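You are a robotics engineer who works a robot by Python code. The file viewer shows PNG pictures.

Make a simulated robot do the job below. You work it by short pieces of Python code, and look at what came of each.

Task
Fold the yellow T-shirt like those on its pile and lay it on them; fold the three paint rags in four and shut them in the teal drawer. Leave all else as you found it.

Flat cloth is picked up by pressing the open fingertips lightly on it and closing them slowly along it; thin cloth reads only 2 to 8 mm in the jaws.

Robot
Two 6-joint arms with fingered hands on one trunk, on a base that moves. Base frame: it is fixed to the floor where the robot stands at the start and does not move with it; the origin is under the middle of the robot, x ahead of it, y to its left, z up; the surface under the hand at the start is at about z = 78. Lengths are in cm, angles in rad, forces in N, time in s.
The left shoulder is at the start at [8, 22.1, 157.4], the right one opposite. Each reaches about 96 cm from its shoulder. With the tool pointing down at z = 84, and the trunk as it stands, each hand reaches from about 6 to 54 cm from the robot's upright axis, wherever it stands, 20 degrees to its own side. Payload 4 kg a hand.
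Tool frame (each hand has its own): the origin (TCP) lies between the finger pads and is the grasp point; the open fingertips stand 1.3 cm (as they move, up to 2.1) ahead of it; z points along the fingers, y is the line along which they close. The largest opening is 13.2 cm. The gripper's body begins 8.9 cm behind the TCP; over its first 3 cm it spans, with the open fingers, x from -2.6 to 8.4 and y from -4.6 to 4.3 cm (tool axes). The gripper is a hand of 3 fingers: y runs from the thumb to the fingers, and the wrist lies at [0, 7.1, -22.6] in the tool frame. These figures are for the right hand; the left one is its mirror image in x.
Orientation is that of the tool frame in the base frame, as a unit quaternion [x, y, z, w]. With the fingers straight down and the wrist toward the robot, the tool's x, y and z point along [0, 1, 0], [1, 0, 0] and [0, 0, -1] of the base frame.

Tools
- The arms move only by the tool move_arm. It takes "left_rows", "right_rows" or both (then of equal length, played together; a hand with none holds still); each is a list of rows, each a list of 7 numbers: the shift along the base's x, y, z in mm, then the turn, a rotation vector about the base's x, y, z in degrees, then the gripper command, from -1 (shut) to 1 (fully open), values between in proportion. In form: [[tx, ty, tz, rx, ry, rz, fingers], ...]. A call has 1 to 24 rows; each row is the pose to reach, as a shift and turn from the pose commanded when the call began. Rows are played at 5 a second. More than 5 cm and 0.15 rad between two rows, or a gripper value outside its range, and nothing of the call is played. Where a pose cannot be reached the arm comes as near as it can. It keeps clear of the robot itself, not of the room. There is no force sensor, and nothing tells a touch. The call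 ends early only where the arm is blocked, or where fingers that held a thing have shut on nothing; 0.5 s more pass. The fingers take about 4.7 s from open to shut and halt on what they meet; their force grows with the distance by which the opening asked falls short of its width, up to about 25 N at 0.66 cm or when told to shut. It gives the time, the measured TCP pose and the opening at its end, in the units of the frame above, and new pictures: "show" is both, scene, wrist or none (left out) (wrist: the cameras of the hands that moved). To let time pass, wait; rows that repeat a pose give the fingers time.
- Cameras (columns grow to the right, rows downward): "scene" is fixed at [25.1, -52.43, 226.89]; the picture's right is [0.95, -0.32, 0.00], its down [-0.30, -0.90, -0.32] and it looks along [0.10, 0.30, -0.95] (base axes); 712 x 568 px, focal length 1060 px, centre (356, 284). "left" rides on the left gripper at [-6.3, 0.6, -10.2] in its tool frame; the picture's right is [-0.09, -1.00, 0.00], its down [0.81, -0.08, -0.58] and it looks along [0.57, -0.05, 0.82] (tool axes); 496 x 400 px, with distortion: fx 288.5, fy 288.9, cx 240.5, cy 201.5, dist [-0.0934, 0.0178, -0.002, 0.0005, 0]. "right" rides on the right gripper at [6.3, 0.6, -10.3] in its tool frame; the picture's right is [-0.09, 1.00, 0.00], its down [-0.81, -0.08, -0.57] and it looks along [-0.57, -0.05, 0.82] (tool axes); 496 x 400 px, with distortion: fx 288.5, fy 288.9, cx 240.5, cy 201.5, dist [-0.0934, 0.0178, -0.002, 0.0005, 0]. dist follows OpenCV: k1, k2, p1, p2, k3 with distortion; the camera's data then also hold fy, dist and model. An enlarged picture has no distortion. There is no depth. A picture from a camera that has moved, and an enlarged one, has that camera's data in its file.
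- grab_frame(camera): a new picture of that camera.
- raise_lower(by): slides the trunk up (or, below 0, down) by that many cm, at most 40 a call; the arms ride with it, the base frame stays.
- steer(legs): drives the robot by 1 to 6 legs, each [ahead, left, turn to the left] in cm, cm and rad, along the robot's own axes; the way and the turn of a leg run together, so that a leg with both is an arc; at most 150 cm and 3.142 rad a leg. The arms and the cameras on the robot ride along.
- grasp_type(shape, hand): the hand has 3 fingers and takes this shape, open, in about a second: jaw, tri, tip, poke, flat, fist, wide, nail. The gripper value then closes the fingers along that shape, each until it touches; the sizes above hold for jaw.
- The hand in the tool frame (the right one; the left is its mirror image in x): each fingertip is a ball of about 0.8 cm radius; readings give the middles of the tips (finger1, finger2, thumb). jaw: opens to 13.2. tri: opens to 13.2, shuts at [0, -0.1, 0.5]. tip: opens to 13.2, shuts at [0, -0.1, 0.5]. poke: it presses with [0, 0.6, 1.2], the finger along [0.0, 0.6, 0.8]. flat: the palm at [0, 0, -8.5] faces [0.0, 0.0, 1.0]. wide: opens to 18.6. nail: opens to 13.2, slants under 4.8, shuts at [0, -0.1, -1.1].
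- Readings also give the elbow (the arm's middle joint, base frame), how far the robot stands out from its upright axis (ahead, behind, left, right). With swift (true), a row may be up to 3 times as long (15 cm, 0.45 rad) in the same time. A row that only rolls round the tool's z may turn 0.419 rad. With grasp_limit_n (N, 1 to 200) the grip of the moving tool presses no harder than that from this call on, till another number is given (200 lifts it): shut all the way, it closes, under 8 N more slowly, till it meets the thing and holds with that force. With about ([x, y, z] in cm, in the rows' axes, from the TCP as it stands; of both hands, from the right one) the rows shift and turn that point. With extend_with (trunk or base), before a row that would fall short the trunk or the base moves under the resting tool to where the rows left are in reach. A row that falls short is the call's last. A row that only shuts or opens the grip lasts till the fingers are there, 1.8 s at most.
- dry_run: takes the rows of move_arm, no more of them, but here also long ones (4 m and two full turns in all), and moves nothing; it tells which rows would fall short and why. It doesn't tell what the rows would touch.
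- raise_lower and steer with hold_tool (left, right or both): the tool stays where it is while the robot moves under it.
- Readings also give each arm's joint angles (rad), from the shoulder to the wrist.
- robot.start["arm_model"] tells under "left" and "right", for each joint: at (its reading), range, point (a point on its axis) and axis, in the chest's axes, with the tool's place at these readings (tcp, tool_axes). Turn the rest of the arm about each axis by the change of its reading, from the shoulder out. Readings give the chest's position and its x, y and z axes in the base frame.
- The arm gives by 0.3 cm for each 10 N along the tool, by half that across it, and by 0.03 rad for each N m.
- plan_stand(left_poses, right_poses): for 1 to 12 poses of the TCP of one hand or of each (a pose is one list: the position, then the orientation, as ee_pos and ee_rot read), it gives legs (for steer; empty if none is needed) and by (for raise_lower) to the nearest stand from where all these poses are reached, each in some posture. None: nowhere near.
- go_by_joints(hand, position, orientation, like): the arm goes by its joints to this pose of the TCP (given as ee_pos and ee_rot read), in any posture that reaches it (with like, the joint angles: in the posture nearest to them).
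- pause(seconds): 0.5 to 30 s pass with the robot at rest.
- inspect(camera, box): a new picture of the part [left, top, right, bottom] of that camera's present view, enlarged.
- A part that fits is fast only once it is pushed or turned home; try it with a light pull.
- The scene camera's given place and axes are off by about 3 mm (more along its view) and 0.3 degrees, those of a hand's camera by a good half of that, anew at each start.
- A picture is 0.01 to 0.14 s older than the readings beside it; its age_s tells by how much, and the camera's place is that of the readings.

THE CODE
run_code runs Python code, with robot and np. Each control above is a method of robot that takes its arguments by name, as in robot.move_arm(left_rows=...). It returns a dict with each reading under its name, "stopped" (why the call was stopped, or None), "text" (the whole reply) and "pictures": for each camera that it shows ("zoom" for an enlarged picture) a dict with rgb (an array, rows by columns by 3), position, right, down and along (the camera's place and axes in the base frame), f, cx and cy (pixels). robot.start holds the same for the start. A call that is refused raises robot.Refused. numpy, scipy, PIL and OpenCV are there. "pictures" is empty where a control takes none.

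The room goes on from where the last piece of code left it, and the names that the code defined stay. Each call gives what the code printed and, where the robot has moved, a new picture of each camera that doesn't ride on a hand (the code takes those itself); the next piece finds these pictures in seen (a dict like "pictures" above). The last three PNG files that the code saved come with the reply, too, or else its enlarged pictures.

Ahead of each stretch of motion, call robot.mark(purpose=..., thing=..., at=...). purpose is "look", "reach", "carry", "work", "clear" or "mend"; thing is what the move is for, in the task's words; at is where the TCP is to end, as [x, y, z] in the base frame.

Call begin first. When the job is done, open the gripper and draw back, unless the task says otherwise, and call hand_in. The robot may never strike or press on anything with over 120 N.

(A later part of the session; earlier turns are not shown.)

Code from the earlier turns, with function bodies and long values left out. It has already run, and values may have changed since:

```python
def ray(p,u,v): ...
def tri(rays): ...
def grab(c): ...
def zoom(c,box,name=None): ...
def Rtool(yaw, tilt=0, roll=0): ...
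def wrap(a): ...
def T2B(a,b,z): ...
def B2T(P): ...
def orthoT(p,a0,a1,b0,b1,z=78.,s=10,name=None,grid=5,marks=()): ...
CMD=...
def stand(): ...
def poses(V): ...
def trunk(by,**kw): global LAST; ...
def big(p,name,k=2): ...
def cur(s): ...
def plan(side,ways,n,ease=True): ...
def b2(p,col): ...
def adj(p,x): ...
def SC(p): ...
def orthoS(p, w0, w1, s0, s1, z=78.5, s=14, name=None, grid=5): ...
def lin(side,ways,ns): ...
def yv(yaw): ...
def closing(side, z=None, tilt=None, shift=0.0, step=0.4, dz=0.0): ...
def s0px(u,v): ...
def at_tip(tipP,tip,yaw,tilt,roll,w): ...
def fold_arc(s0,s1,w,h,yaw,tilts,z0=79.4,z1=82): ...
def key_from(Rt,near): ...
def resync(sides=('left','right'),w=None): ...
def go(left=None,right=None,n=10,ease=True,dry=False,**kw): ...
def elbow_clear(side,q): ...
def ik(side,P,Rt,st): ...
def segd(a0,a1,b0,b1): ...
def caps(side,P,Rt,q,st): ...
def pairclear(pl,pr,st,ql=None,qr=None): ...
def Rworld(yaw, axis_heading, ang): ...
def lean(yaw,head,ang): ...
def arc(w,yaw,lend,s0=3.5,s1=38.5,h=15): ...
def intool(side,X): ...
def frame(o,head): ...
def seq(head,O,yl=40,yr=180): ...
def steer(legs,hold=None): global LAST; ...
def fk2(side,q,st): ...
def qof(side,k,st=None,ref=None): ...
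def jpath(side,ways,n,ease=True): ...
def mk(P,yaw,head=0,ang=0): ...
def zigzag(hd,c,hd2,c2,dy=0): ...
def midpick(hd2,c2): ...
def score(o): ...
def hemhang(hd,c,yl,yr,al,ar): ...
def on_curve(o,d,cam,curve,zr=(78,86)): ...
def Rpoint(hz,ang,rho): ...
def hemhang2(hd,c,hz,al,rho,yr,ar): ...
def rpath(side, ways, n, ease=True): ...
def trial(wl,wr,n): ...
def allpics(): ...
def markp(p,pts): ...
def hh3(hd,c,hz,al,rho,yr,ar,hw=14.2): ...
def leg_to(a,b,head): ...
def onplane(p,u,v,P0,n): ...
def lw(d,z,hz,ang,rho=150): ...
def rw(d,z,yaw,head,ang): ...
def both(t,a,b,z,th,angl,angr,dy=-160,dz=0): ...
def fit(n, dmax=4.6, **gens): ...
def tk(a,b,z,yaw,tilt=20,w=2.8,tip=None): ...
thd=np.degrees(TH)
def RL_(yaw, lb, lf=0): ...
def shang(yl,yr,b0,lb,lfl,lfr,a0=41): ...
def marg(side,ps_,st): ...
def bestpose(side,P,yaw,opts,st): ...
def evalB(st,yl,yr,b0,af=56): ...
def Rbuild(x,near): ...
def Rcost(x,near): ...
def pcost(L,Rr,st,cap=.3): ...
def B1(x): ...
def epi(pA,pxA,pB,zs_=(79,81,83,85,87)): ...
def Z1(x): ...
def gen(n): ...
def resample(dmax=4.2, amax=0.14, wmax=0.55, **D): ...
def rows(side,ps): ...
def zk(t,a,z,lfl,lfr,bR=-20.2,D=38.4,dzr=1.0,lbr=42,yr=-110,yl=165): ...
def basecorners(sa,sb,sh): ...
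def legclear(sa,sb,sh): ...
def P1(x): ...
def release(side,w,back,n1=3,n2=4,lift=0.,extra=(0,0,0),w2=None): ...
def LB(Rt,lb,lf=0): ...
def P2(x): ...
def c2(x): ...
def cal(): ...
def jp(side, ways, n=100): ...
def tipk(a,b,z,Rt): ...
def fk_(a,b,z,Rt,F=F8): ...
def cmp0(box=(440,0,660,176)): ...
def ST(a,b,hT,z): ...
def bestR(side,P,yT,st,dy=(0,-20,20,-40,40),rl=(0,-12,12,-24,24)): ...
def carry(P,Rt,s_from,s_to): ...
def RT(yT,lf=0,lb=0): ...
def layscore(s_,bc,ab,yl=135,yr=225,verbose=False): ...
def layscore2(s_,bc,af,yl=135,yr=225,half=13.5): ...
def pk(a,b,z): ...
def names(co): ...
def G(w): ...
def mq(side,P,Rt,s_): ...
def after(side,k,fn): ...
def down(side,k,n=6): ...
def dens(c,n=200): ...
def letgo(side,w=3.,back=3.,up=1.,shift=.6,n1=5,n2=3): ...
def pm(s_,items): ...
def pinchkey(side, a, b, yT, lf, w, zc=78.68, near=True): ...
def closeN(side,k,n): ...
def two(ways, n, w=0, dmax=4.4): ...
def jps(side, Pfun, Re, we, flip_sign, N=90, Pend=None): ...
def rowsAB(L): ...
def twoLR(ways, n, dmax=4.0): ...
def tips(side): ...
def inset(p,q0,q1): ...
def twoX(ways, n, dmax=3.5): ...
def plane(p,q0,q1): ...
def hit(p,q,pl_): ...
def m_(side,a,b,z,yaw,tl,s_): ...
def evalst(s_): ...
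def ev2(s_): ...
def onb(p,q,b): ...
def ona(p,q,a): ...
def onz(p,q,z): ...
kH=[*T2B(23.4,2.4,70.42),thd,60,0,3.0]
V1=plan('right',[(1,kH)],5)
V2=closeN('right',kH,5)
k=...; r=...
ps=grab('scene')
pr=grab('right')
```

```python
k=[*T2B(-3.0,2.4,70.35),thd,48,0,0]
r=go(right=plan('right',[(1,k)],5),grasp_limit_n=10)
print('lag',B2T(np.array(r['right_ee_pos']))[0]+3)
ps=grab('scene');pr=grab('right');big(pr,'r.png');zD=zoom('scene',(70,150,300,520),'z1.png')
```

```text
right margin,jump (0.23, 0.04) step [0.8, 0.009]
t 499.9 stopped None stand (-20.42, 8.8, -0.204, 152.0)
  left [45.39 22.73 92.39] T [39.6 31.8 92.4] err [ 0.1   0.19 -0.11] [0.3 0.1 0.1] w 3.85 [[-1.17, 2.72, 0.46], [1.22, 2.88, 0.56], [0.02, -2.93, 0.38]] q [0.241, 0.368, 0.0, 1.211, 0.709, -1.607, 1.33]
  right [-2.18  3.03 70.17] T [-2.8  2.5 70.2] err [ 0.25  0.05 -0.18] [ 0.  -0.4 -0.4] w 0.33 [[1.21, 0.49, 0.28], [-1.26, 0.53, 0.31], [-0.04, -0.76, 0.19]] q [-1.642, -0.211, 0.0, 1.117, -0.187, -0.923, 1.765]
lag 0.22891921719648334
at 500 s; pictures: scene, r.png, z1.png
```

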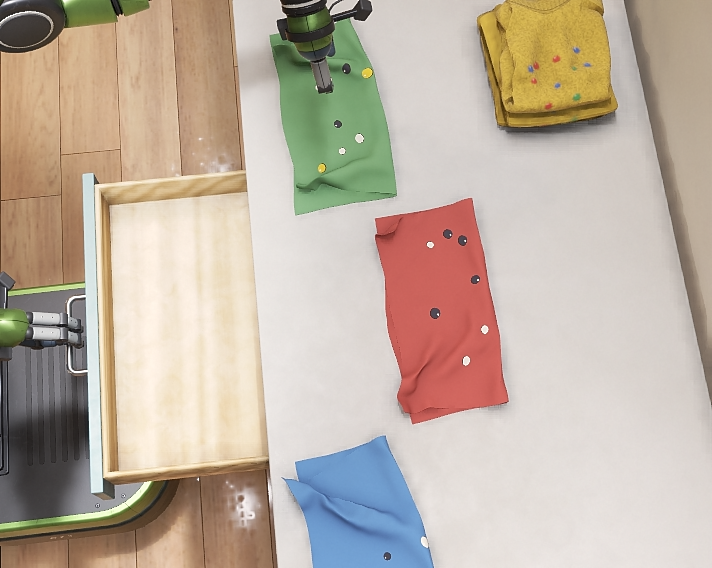

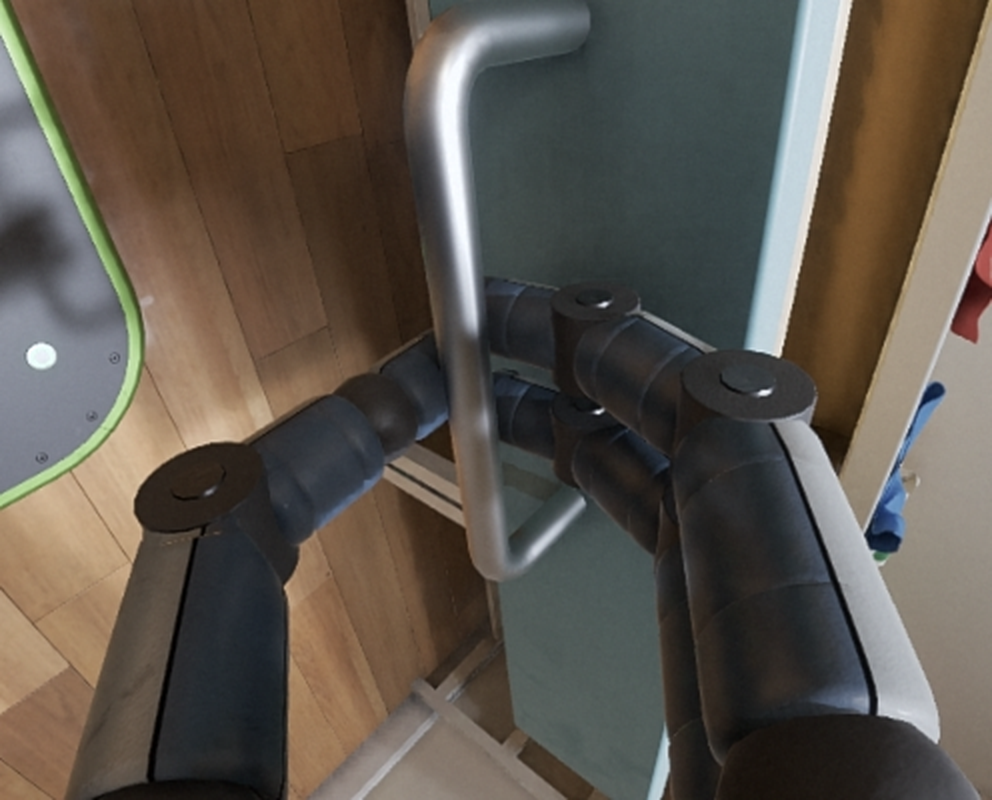

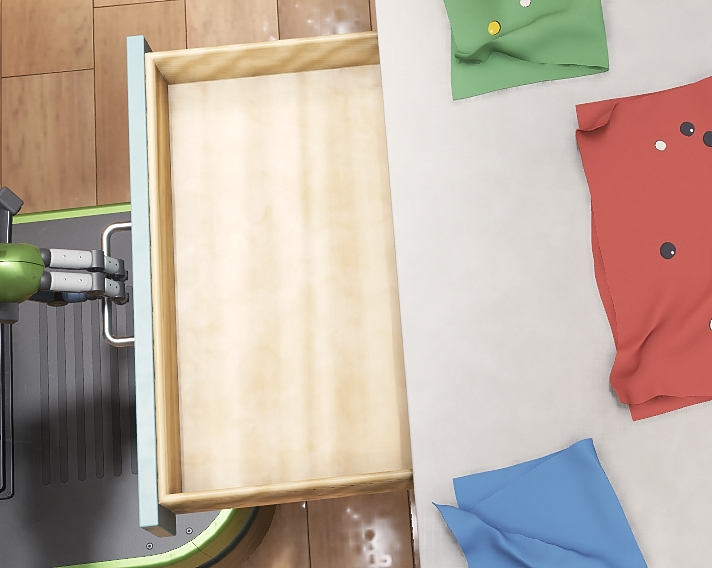

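```python
zD1=zoom('scene',(80,165,160,229),'z1.png');zD2=zoom('scene',(85,445,165,509),'z2.png')
zc=SC(zD)
for zt in(73.8,74.3):
    TL=onz(zc,(152,60),zt);TR=onz(zc,(169,494),zt);print(zt,TL.round(1),TR.round(1),'floor',onb(zc,(169,85),TL[1]).round(1),ona(zc,(169,85),TL[0]).round(1),'teal',onz(zc,(127,37),74.6).round(1),onz(zc,(143,36),74.6).round(1),onz(zc,(141,528),74.6).round(1))
```

```text
73.8 [ 2.7 24.9 73.8] [  2.8 -19.5  73.8] floor [ 3.  24.9 67.1] [ 2.7 25.5 65.8] teal [ 0.5 27.4 74.6] [ 2.1 27.3 74.6] [  0.3 -22.5  74.6]
74.3 [ 2.9 24.7 74.3] [  2.9 -19.6  74.3] floor [ 3.1 24.7 67.6] [ 2.9 25.3 66.4] teal [ 0.5 27.4 74.6] [ 2.1 27.3 74.6] [  0.3 -22.5  74.6]
at 500 s; pictures: z1.png, z2.png
```

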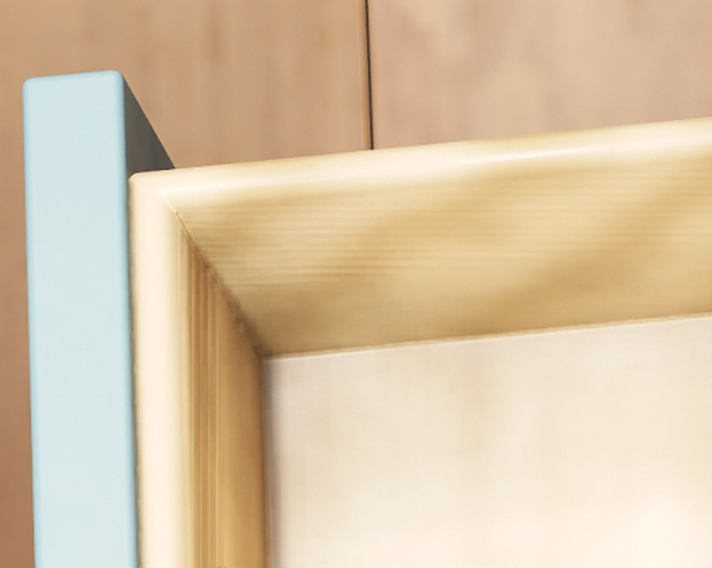

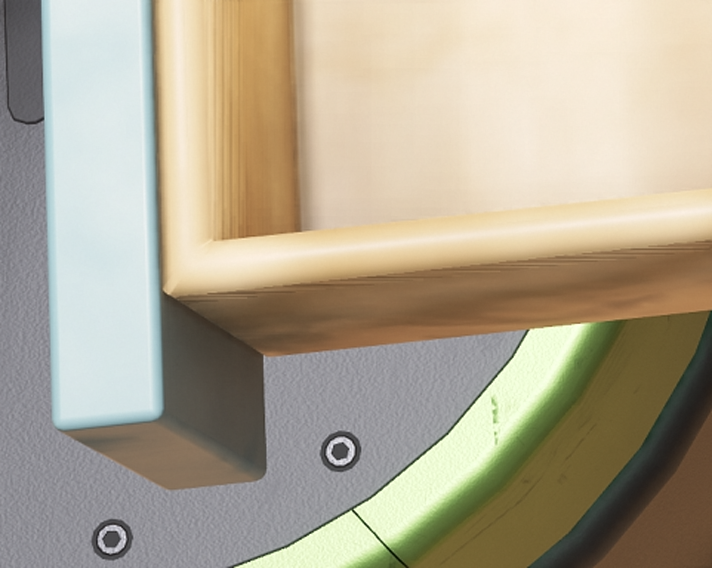

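```python
st=stand()
k0=np.array(cur('right'),float);k1=k0.copy();k1[6]=2.8
V0=lin('right',[k1],[4])
zt=CMD['right']['R'][:,2]
ways=[(.14,k0[:3]-2.8*zt+[0,0,.3],Rtool(thd,47,0),3.0),(.36,T2B(-1,1,81),Rtool(thd-18,36,0),3.4),(.66,T2B(19,-15,89),Rtool(thd-58,14,8),4),(1,T2B(37.5,-35.5,92.5),RT(-82,8),4)]
V1=after('right',k1,lambda:resample(right=rpath('right',ways,80,ease=False))['right'])
Vr=np.vstack([V0,V1]);go(right=Vr,dry=True);print(len(Vr));print(np.array([B2T(v[:3]) for v in Vr]).round(1).tolist())
print(pairclear([(CMD['left']['P'],CMD['left']['R'],0)]*len(Vr),poses(Vr),st))
for ch in(143,145,147):print(ch,evalst((*st[:3],ch))[3:5],ev2((*st[:3],ch))[:2])
```

```text
right margin,jump (0.13, 0.24) step [4.13, 0.138]
ok
22
[[-3.0, 2.4, 70.4], [-3.0, 2.4, 70.4], [-3.0, 2.4, 70.4], [-3.0, 2.4, 70.4], [-4.9, 2.4, 71.8], [-4.6, 2.2, 74.7], [-2.9, 1.7, 78.2], [-0.8, 0.9, 81.2], [1.7, -0.7, 83.0], [4.8, -3.0, 84.5], [7.9, -5.4, 85.7], [11.0, -7.9, 86.7], [14.1, -10.5, 87.7], [17.1, -13.2, 88.5], [20.1, -16.0, 89.3], [22.9, -18.9, 90.0], [25.8, -21.8, 90.7], [28.6, -24.8, 91.3], [31.3, -27.8, 91.8], [33.9, -31.0, 92.2], [36.5, -34.2, 92.5], [37.5, -35.5, 92.5]]
((20.7, 8, 'up', 'wr'), 0.41, 0.13)
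143 (0.21, 0.5) ([0.04, -0.02, 0.05, 0.24, 0.55], [0.05, 0.01, 0.14, 0.31, 0.5])
145 (-9, 0.39) ([0.08, 0.02, 0.1, 0.24, 0.55], [0.09, 0.05, 0.19, 0.31, 0.5])
147 (-9, 0.21) ([0.11, 0.06, 0.14, 0.24, 0.54], [0.13, 0.09, 0.24, 0.31, 0.38])
at 500 s; pictures: scene
```

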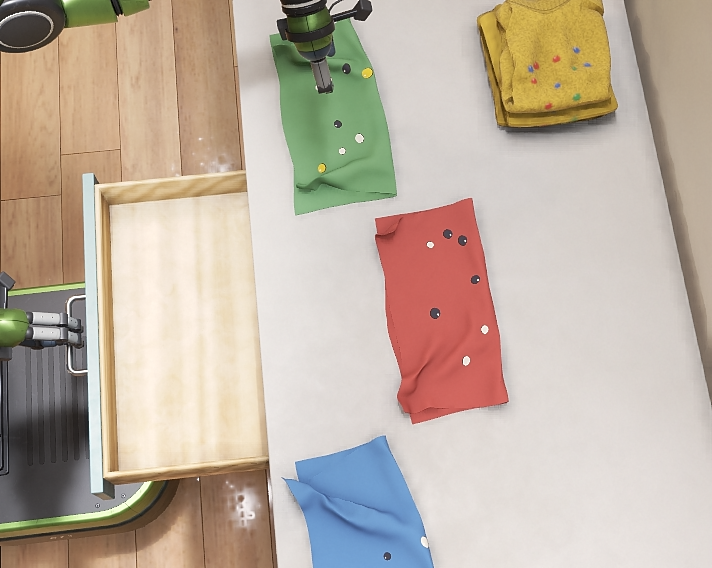

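```python
k1=k0.copy();k1[6]=2.5;k1[:3]+=-.4*zt
V0=lin('right',[k1],[4])
V1=after('right',k1,lambda:resample(right=rpath('right',ways,80,ease=False))['right'])
robot.mark(purpose='clear',thing='teal drawer handle',at=list(map(float,T2B(37.5,-35.5,92.5))))
r=go(right=np.vstack([V0,V1]),grasp_limit_n=200)
plG=grab('left');prB=grab('right')
robot.mark(purpose='reach',thing='green paint rag: its middle',at=list(map(float,T2B(40.3,31.6,79.3))))
r=trunk(-8.5);cal()
ps=grab('scene');pl=grab('left');pr=grab('right')
orthoT(plG,26,54,10,54,z=78.4,s=20,name='o1.png');orthoT(prB,22,54,-58,-14,z=78.4,s=20,name='o2.png');big(pl,'l.png')
```

```text
right margin,jump (0.13, 0.24) step [4.16, 0.139]
t 505.2 stopped None stand (-20.43, 8.8, -0.204, 152.0)
  left [45.32 22.65 92.45] T [39.5 31.7 92.4] err [ 0.03  0.11 -0.05] [0.4 0.1 0.1] w 3.85 [[-1.17, 2.72, 0.46], [1.22, 2.88, 0.56], [0.02, -2.93, 0.38]] q [0.243, 0.365, 0.0, 1.218, 0.709, -1.609, 1.33]
  right [ 29.21 -42.59  92.55] T [ 37.6 -35.5  92.6] err [0.06 0.03 0.05] [-0.3  0.2 -0.3] w 3.98 [[1.21, 2.65, 0.49], [-1.24, 2.78, 0.5], [0.01, -2.88, 0.48]] q [0.468, 0.473, 0.0, 1.059, 0.634, -1.806, 0.988]
t 506.7 stopped None stand (-20.42, 8.8, -0.204, 143.49)
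  left [45.37 22.57 84.07] T [39.6 31.6 84.1] err [0.08 0.03 0.07] [0.4 0.1 0.1] w 3.85 [[-1.17, 2.72, 0.46], [1.22, 2.88, 0.56], [0.02, -2.93, 0.38]] q [0.241, 0.365, 0.0, 1.222, 0.709, -1.611, 1.333]
  right [ 29.23 -42.6   84.07] T [ 37.6 -35.5  84.1] err [0.08 0.02 0.07] [-0.4  0.2 -0.2] w 3.98 [[1.21, 2.65, 0.49], [-1.24, 2.78, 0.5], [0.01, -2.88, 0.48]] q [0.466, 0.471, 0.0, 1.063, 0.632, -1.808, 0.988]
at 507 s; pictures: scene, o1.png, o2.png, l.png
```

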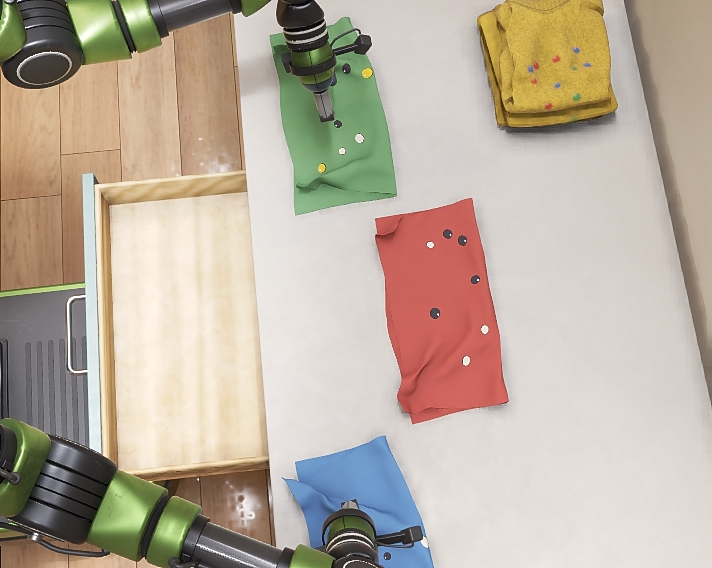

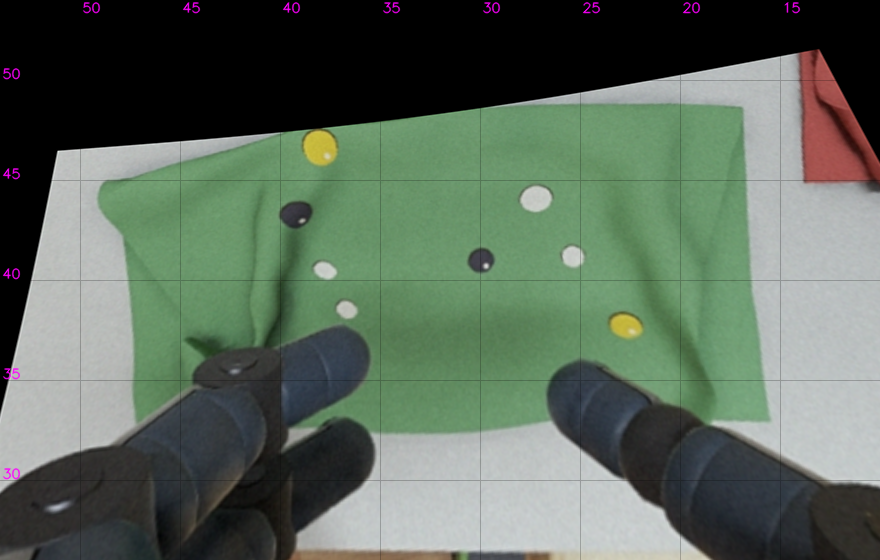

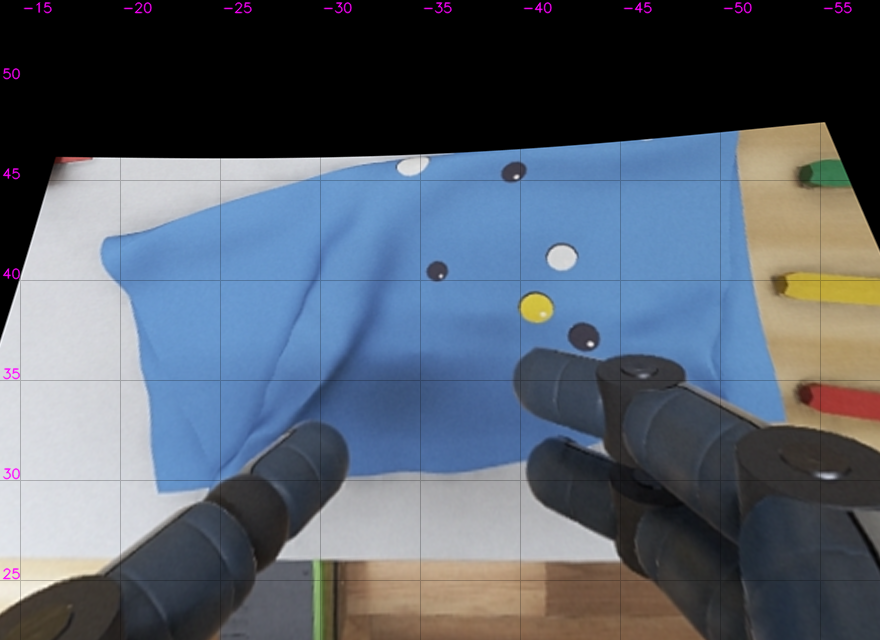

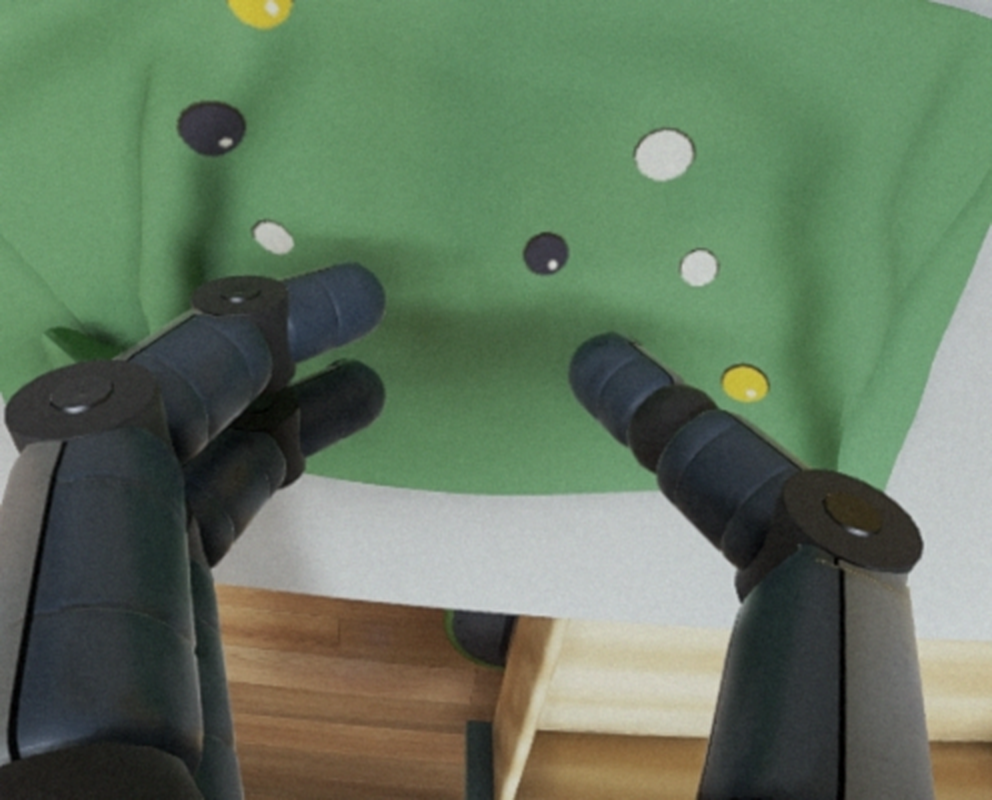

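```python
kG=[*T2B(40.4,31.95,79.27),94+thd,1.5,0,4.0]
r=go(down('left',kG,5))
print([B2T(t).round(2).tolist() for t in tips('left')])
r=go(closing('left'))
ps=grab('scene');pl=grab('left');big(pl,'l.png');orthoT(SC(ps),20,60,10,55,z=78.3,s=18,name='o1.png')
```

```text
left margin,jump (0.41, 0.14) step [1.41, 0.079]
t 508.3 stopped None stand (-20.43, 8.8, -0.204, 143.52)
  left [46.22 22.69 79.56] T [40.4 31.9 79.6] err [-0.02 -0.    0.29] [-0.2  0.1 -0.1] w 3.94 [[-1.18, 2.82, 0.44], [1.22, 2.88, 0.56], [0.0, -2.8, 0.41]] q [0.223, 0.529, 0.0, 0.836, 0.668, -1.506, 1.321]
  right [ 29.14 -42.59  84.02] T [ 37.5 -35.5  84. ] err [-0.09  0.01 -0.05] [-0.3  0.2 -0.2] w 3.98 [[1.21, 2.65, 0.49], [-1.24, 2.78, 0.5], [0.01, -2.88, 0.48]] q [0.466, 0.473, 0.0, 1.058, 0.632, -1.805, 0.986]
[[41.36, 34.85, 79.18], [38.96, 34.75, 79.07], [40.57, 29.16, 79.09]]
left margin,jump (0.49, 0.04) step [0.0, 0.0]
t 511.9 stopped None stand (-20.42, 8.8, -0.204, 143.51)
  left [46.28 22.74 79.36] T [40.4 32.  79.4] err [0.04 0.05 0.09] [0.3 0.1 0.1] w 1.1 [[-1.11, 0.89, 0.34], [1.22, 0.78, 0.17], [0.01, -0.65, 0.04]] q [0.22, 0.529, 0.0, 0.833, 0.66, -1.501, 1.323]
  right [ 29.18 -42.59  84.01] T [ 37.5 -35.5  84. ] err [-0.05  0.01 -0.06] [-0.3  0.2 -0.2] w 3.98 [[1.21, 2.65, 0.49], [-1.24, 2.78, 0.5], [0.01, -2.88, 0.48]] q [0.466, 0.471, 0.0, 1.059, 0.632, -1.806, 0.986]
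at 512 s; pictures: scene, l.png, o1.png
```

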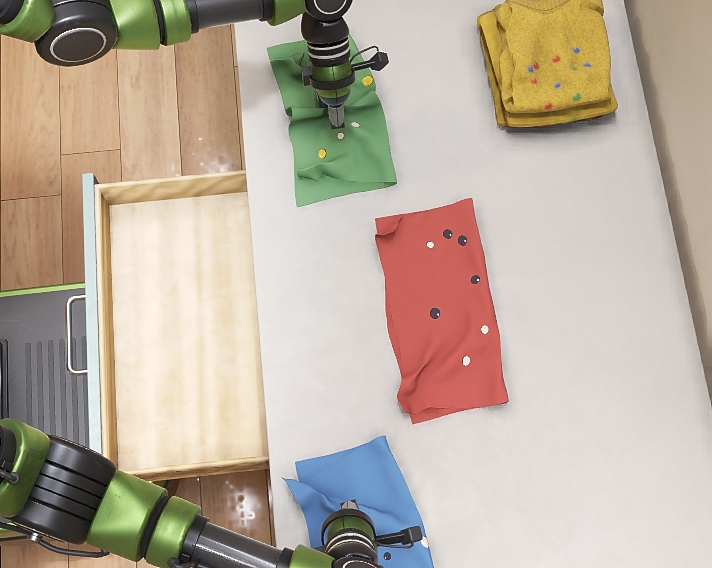

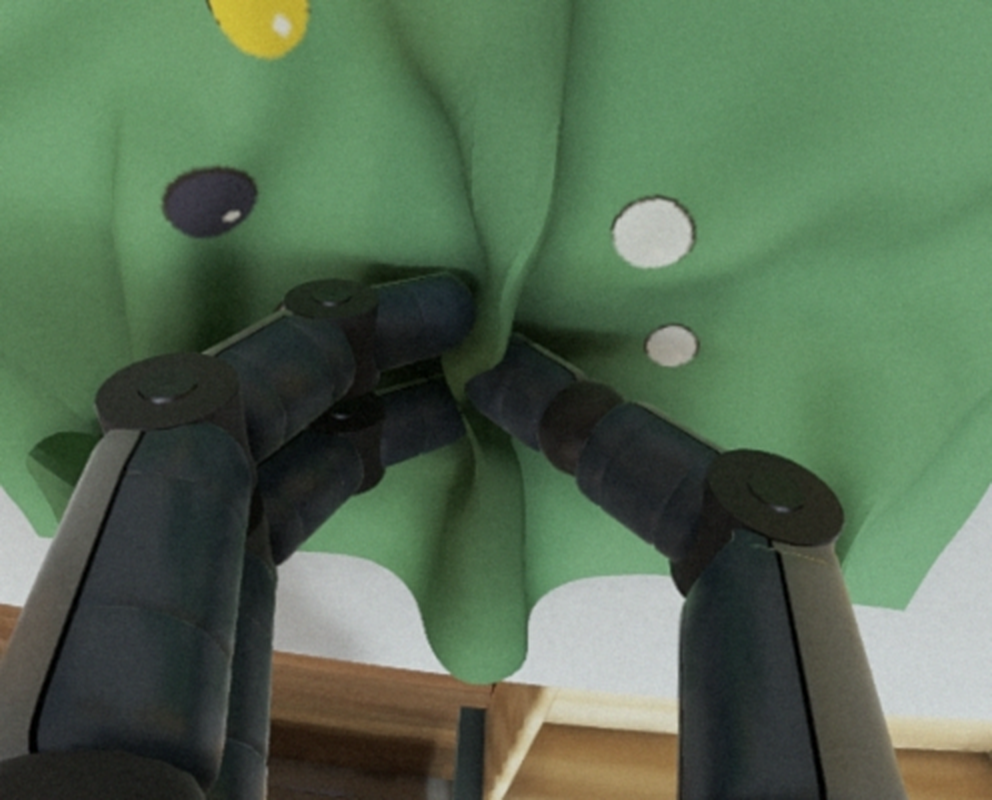

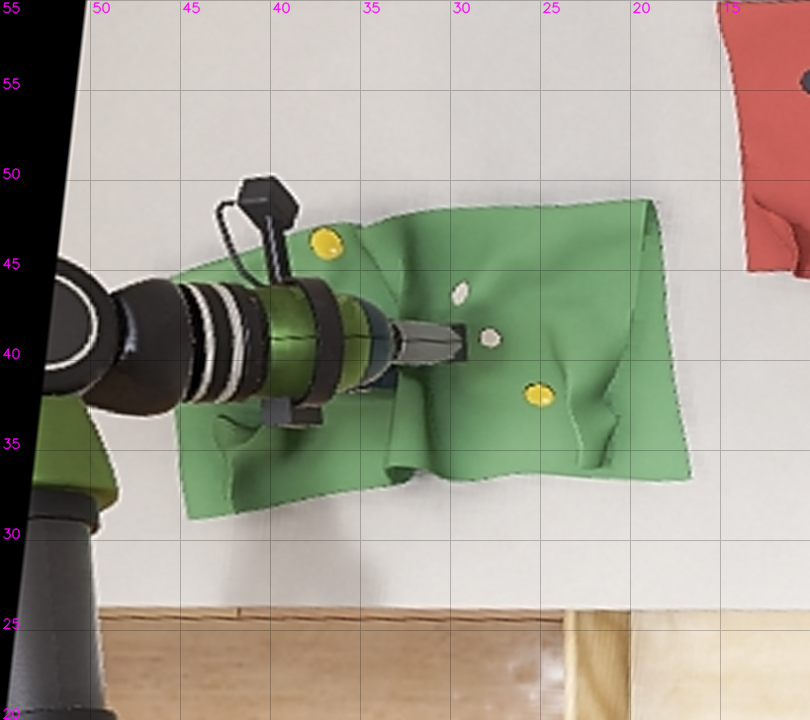

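```python
robot.mark(purpose='work',thing='green paint rag: second fold',at=list(map(float,T2B(39.5,31.5,96))))
V=fit(9,dmax=2.6,left=lambda n:rpath('left',[(1,T2B(39.8,31.6,96),RT(93,0),0)],n))
r=go(V['left'])
ps=grab('scene');pl=grab('left');big(pl,'l.png');zG=zoom('scene',(250,0,430,200),'z1.png')
```

```text
left margin,jump (0.1, 0.1) step [2.39, 0.004]
t 514.2 stopped None stand (-20.42, 8.8, -0.204, 143.51)
  left [45.52 22.54 95.96] T [39.7 31.7 96. ] err [-0.06  0.06 -0.04] [0.5 0.2 0.1] w 1.03 [[-1.11, 0.89, 0.34], [1.2, 0.76, 0.34], [0.01, -0.65, 0.04]] q [0.227, 0.476, 0.0, 1.405, 0.731, -1.92, 1.644]
  right [ 29.21 -42.57  84.01] T [ 37.5 -35.4  84. ] err [-0.02  0.03 -0.06] [-0.3  0.2 -0.2] w 3.98 [[1.21, 2.65, 0.49], [-1.24, 2.78, 0.5], [0.01, -2.88, 0.48]] q [0.466, 0.471, 0.0, 1.061, 0.632, -1.806, 0.986]
at 515 s; pictures: scene, l.png, z1.png
```

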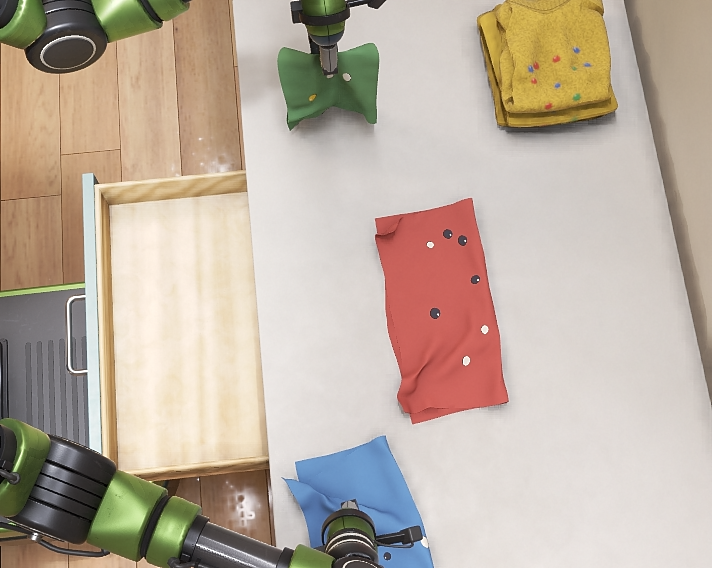

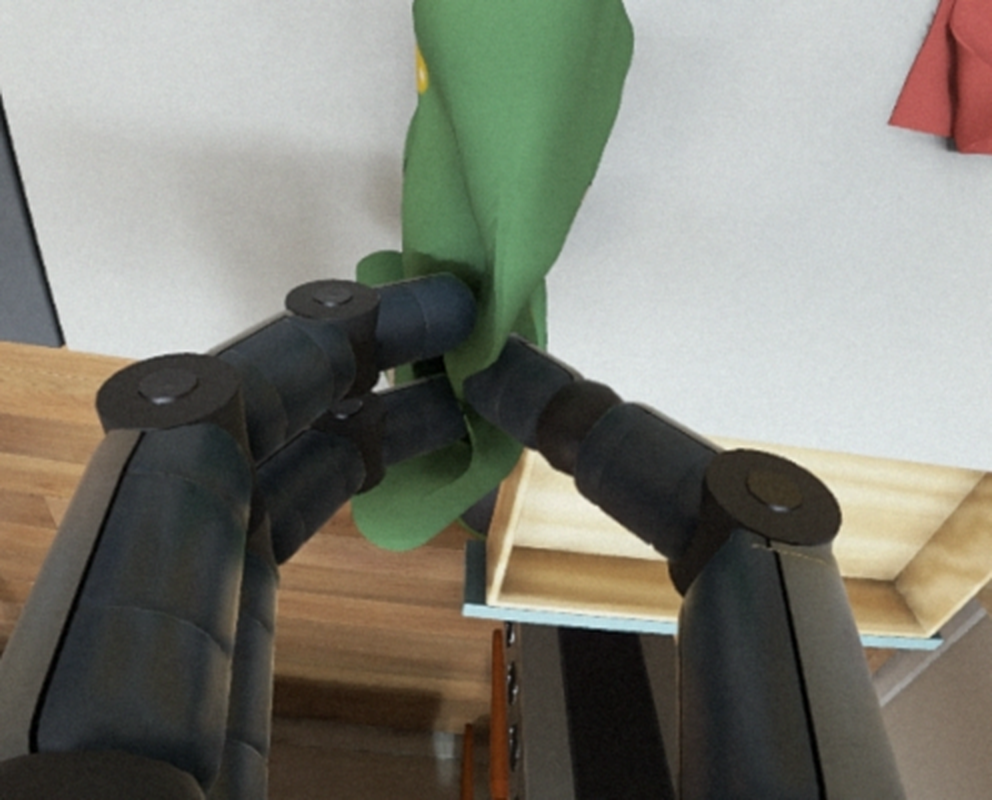

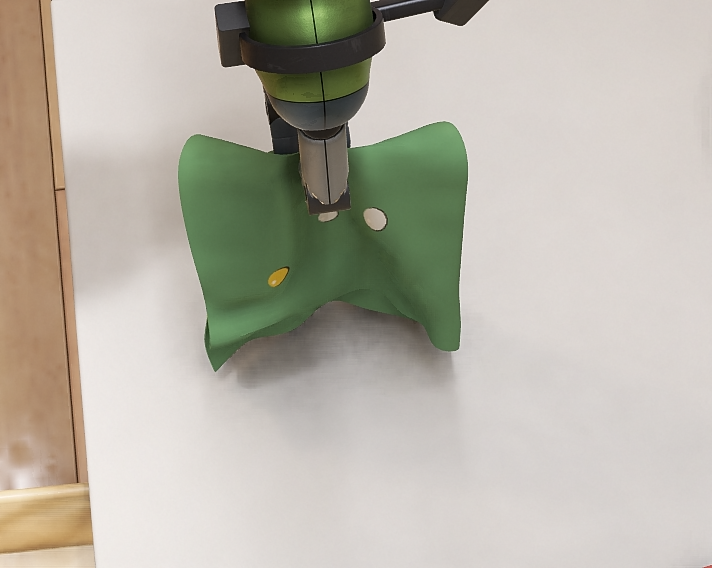

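```python
print('floor line',ona(pl,(520/2,546/2),2.95).round(2),ona(pl,(880/2,580/2),2.95).round(2),'corner',tri([ray(pl,895/2,582/2),ray(SC(zD2),300,262)])[0][2],onb(pl,(895/2,582/2),-19.6).round(2))
print('top inner L',onz(pl,(501/2,594/2),74).round(2),'R',onz(pl,(925/2,635/2),74).round(2))
def RD(side,tl,lf=0,dy=0):
    sg=1 if side=='left' else -1
    return RT(sg*90+dy,lf,sg*tl)
st=stand()
wG=[(.17,T2B(29,31.5,96),RD('left',0,11,2),0),(.34,T2B(18.5,31,95.3),RD('left',0,12),0),(.5,T2B(14.5,30.3,87),RD('left',2,3),0),(.62,T2B(14.3,25.5,82),RD('left',13),0),(.77,T2B(14.3,18,77),RD('left',28),0),(.91,T2B(14.3,11.5,72.8),RD('left',40),0),(1,T2B(14.3,7.5,70.8),RD('left',45),0)]
VG=resample(dmax=3.0,left=rpath('left',wG,100,ease=False))['left'];go(VG,dry=True);print(len(VG));print(np.array([B2T(v[:3]) for v in VG]).round(1).tolist())
print(pairclear(poses(VG),[(CMD['right']['P'],CMD['right']['R'],0)]*len(VG),st))
```

```text
floor line [ 2.95 22.5  68.21] [  2.95 -17.42  68.56] corner 68.72513280139614 [  2.66 -19.6   68.44]
top inner L [ 2.82 24.49 74.  ] R [  1.09 -20.91  74.  ]
left margin,jump (-0.0, 0.18) step [2.96, 0.087]
ok
21
[[38.0, 31.6, 96.0], [35.1, 31.6, 96.0], [32.1, 31.6, 96.0], [29.1, 31.5, 96.0], [26.2, 31.4, 96.0], [23.2, 31.3, 95.8], [20.3, 31.2, 95.6], [17.6, 30.8, 94.7], [16.2, 30.6, 92.1], [15.2, 30.4, 89.3], [14.4, 30.2, 86.5], [14.2, 28.4, 84.2], [14.3, 26.0, 82.4], [14.3, 23.7, 80.6], [14.3, 21.2, 79.0], [14.3, 18.7, 77.4], [14.3, 16.2, 75.8], [14.3, 13.7, 74.2], [14.3, 11.2, 72.6], [14.3, 8.6, 71.3], [14.3, 7.5, 70.8]]
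((19.5, 20, 'wr', 'up'), -0.0, 0.2)
at 516 s; pictures: scene
```

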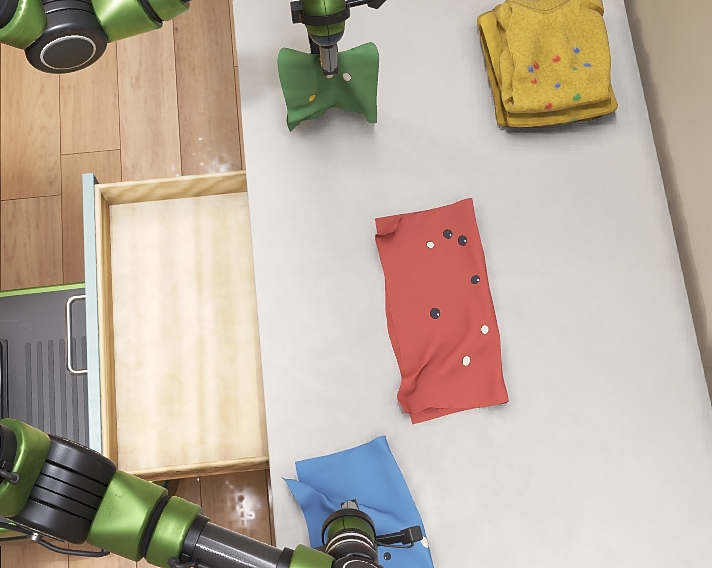

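```python
print([mq('left',P,Rt,st) for P,Rt,g in poses(VG)][2:14])
for p in((29,31.5,96),(18.5,31,95.3),(14.5,30.3,87),(14.3,25.5,82)):
    o=[(mq('left',T2B(*p),RD('left',tl,lf,dy),st)[0],tl,lf,dy) for tl in(-10,0,10,20) for lf in(-5,0,5,10,15) for dy in(0,8)]
    print(p,sorted(o)[::-1][:7])
```

```text
[(0.07, [0.3, 0.2, 0.0, 1.8, 0.8, -1.9, 1.6]), (0.07, [0.3, 0.1, 0.0, 1.9, 0.8, -1.9, 1.6]), (0.05, [0.3, 0.0, 0.0, 2.0, 0.8, -2.0, 1.5]), (0.03, [0.3, -0.0, 0.0, 2.1, 0.8, -2.0, 1.5]), (0.01, [0.4, -0.1, 0.0, 2.1, 0.8, -2.0, 1.5]), (-0.0, [0.4, -0.2, 0.0, 2.2, 0.8, -2.0, 1.5]), (0.02, [0.4, -0.2, 0.0, 2.1, 0.7, -2.0, 1.4]), (0.06, [0.4, -0.2, 0.0, 2.1, 0.7, -1.9, 1.4]), (0.11, [0.3, -0.2, 0.0, 2.0, 0.7, -1.9, 1.4]), (0.22, [0.2, -0.3, 0.0, 2.0, 0.6, -1.8, 1.5]), (0.28, [0.1, -0.3, 0.0, 1.9, 0.5, -1.7, 1.6]), (0.32, [-0.1, -0.3, 0.0, 1.9, 0.4, -1.6, 1.7])]
(29, 31.5, 96) [(0.26, 20, 15, 8), (0.22, 10, 15, 8), (0.19, 0, 15, 8), (0.18, 20, 10, 8), (0.17, 20, 15, 0), (0.15, 10, 10, 8), (0.15, -10, 15, 8)]
(18.5, 31, 95.3) [(0.25, 20, 15, 8), (0.21, 10, 15, 8), (0.18, 20, 15, 0), (0.18, 20, 10, 8), (0.13, 10, 10, 8), (0.13, 0, 15, 8), (0.11, 10, 15, 0)]
(14.5, 30.3, 87) [(0.26, 20, 0, 8), (0.23, 20, 5, 0), (0.2, 20, 5, 8), (0.2, 10, 0, 8), (0.19, 20, -5, 8), (0.18, 20, 0, 0), (0.18, 10, 5, 0)]
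(14.3, 25.5, 82) [(0.34, 20, -5, 8), (0.32, 20, 0, 0), (0.32, 10, -5, 8), (0.3, 20, 0, 8), (0.29, 20, -5, 0), (0.28, 20, 5, 0), (0.28, 10, 0, 0)]
at 516 s; pictures: none, as the robot has not moved
```

```python
wG=[(.17,T2B(29,31.5,96),RD('left',6,12,7),0),(.34,T2B(18.5,31,95.3),RD('left',10,13,7),0),(.5,T2B(14.5,30.3,87),RD('left',12,3,3),0),(.62,T2B(14.3,25.5,82),RD('left',17),0),(.77,T2B(14.3,18,77.3),RD('left',30),0),(.91,T2B(14.3,11.5,73.5),RD('left',41),0),(1,T2B(14.3,7.5,71.7),RD('left',45),0)]
VG=resample(dmax=2.8,left=rpath('left',wG,100,ease=False))['left'];print(len(VG))
robot.mark(purpose='carry',thing='green paint rag: into the teal drawer',at=list(map(float,T2B(14.3,7.5,71.7))))
r=go(VG)
ps=grab('scene');pl=grab('left');big(pl,'l.png');zG=zoom('scene',(80,160,290,340),'z1.png')
```

```text
22
left margin,jump (0.1, 0.17) step [2.8, 0.072]
t 521.2 stopped None stand (-20.43, 8.8, -0.204, 143.51)
  left [15.54  4.29 71.61] T [14.3  7.5 71.6] err [-0.02 -0.02 -0.09] [0.2 0.2 0.2] w 0.99 [[-1.11, 0.89, 0.34], [1.23, 0.8, 0.22], [0.02, -0.48, 0.01]] q [-0.817, 0.155, 0.0, 1.093, -0.061, -1.316, 2.407]
  right [ 29.18 -42.63  83.97] T [ 37.5 -35.5  84. ] err [-0.05 -0.03 -0.1 ] [-0.3  0.2 -0.2] w 3.98 [[1.21, 2.65, 0.49], [-1.24, 2.78, 0.5], [0.01, -2.88, 0.48]] q [0.466, 0.473, 0.0, 1.056, 0.632, -1.805, 0.986]
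at 521 s; pictures: scene, l.png, z1.png
```

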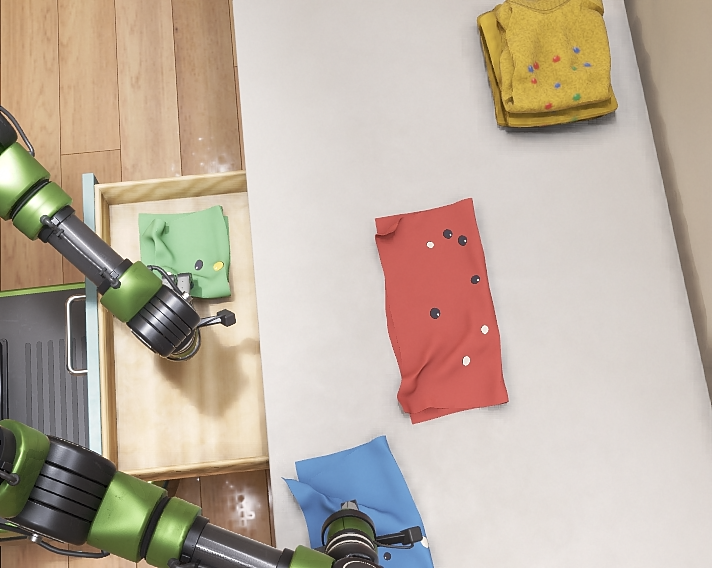

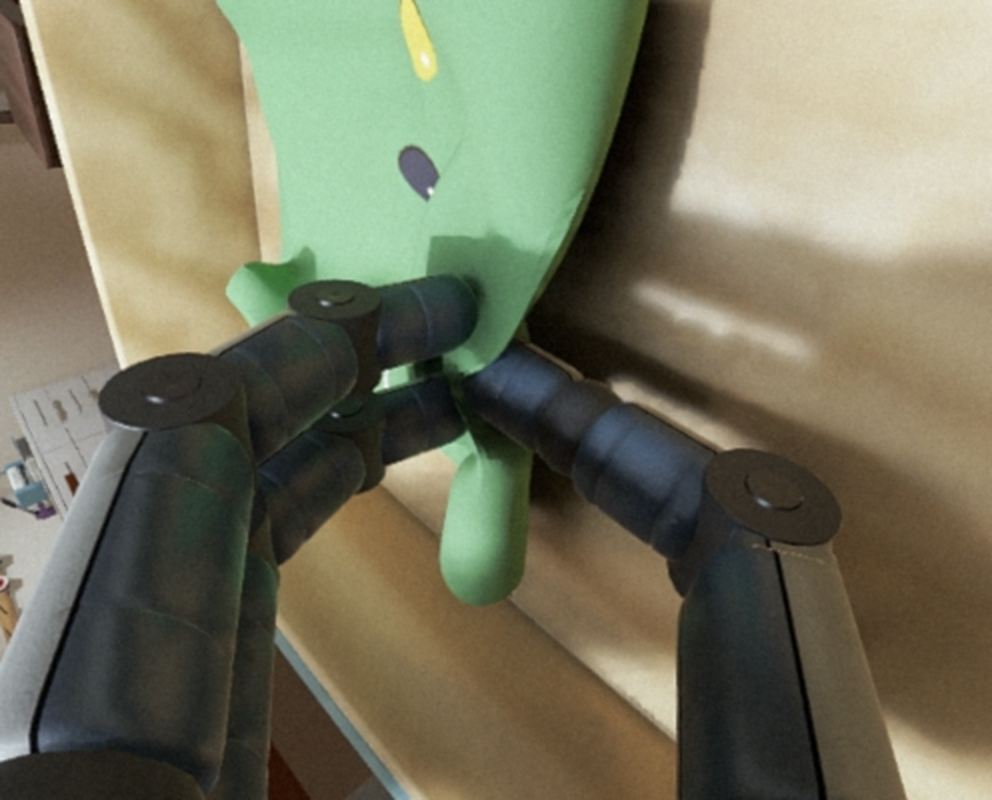

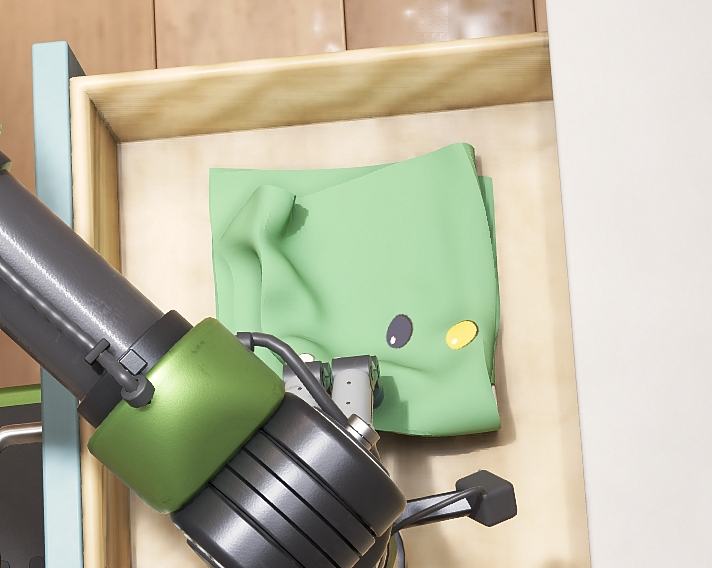

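```python
def slideout(side,w=3.0,out=4.5,up=7.5):
    sg=1 if side=='left' else -1
    k=np.array(cur(side),float);k1=k.copy();k1[6]=w;k1[2]+=.5
    V0=lin(side,[k1],[5]);d=-sg*yv(thd+90)
    k2=k1.copy();k2[:3]+=d*out*.8+[0,0,1.2];k3=k1.copy();k3[:3]+=d*out+[0,0,up];k3[4]-=15
    return np.vstack([V0,after(side,k1,lambda:plan(side,[(.45,k2),(1,k3)],6))])
robot.mark(purpose='clear',thing='green paint rag',at=list(map(float,T2B(14.3,3,79.7))))
r=go(slideout('left'))
ps=grab('scene');pl=grab('left');big(pl,'l.png');zG=zoom('scene',(80,160,290,340),'z1.png')
```

```text
left margin,jump (0.55, 0.21) step [2.84, 0.129]
t 523.9 stopped None stand (-20.42, 8.8, -0.204, 143.51)
  left [ 1.454e+01 -6.000e-02  7.954e+01] T [14.2  3.  79.5] err [-0.07  0.03 -0.16] [0.2 0.3 0.2] w 3.04 [[-1.22, 2.41, 0.55], [1.17, 2.26, 0.47], [0.01, -2.47, 0.42]] q [-0.796, 0.047, 0.0, 1.531, 0.124, -1.459, 2.36]
  right [ 29.18 -42.64  83.96] T [ 37.5 -35.5  84. ] err [-0.05 -0.04 -0.11] [-0.3  0.2 -0.2] w 3.98 [[1.21, 2.65, 0.49], [-1.24, 2.78, 0.5], [0.01, -2.88, 0.48]] q [0.466, 0.475, 0.0, 1.054, 0.632, -1.805, 0.986]
at 524 s; pictures: scene, l.png, z1.png
```

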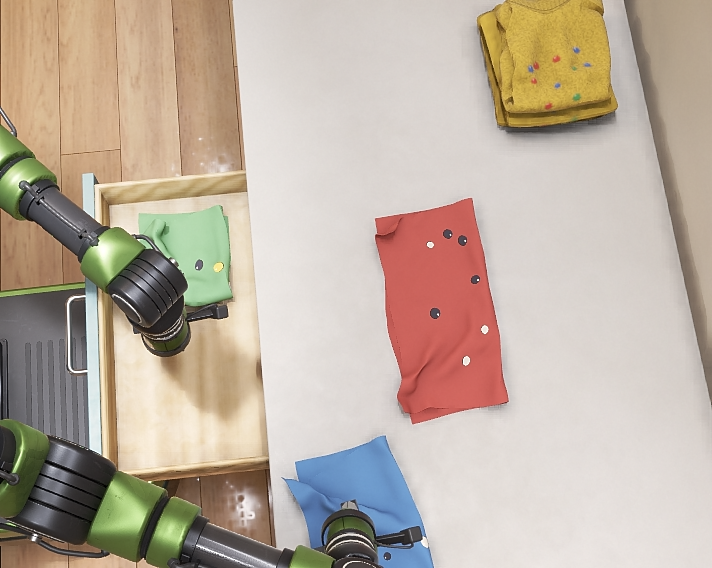

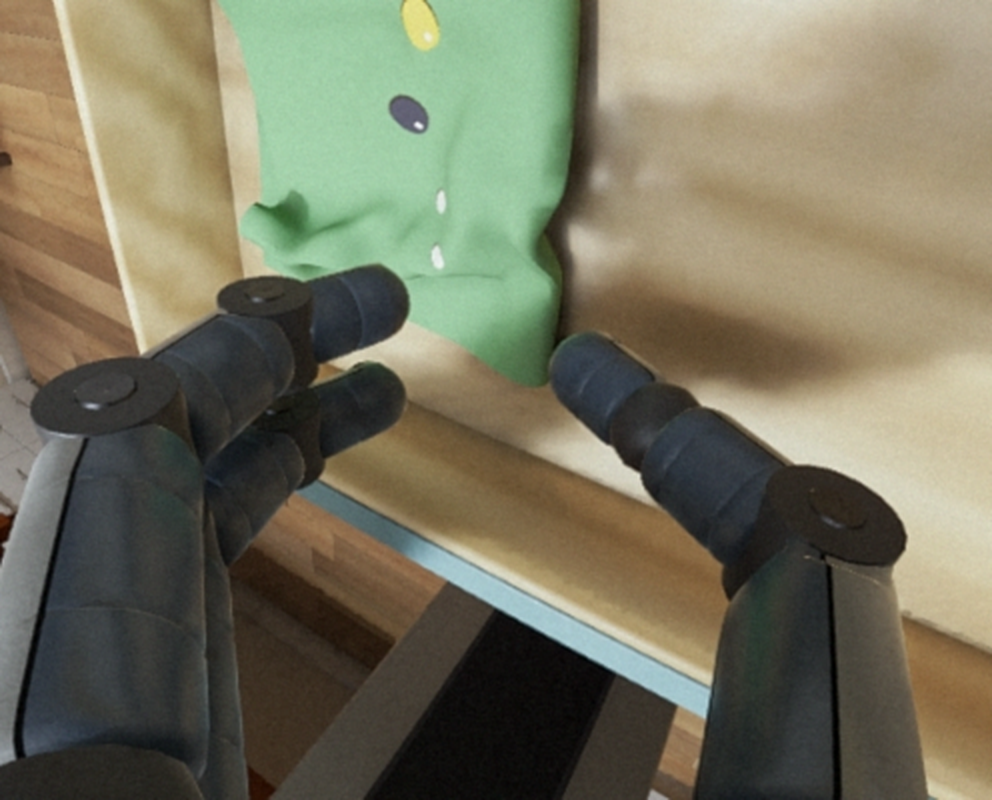

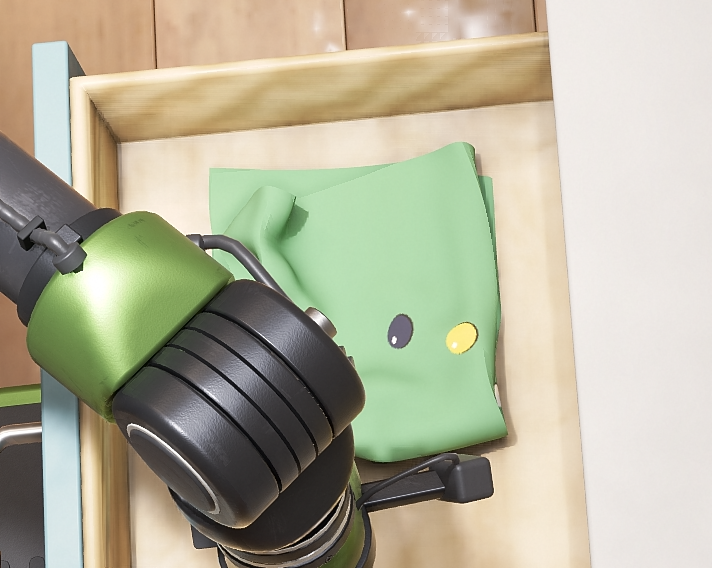

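```python
zL=zoom('left',(100,70,200,150),'z1.png');zS=zoom('scene',(132,205,192,253),'z2.png')
orthoT(SC(ps),0,28,0,28,z=69.2,s=28,name='o1.png')
```

```text
at 524 s; pictures: z1.png, z2.png, o1.png
```

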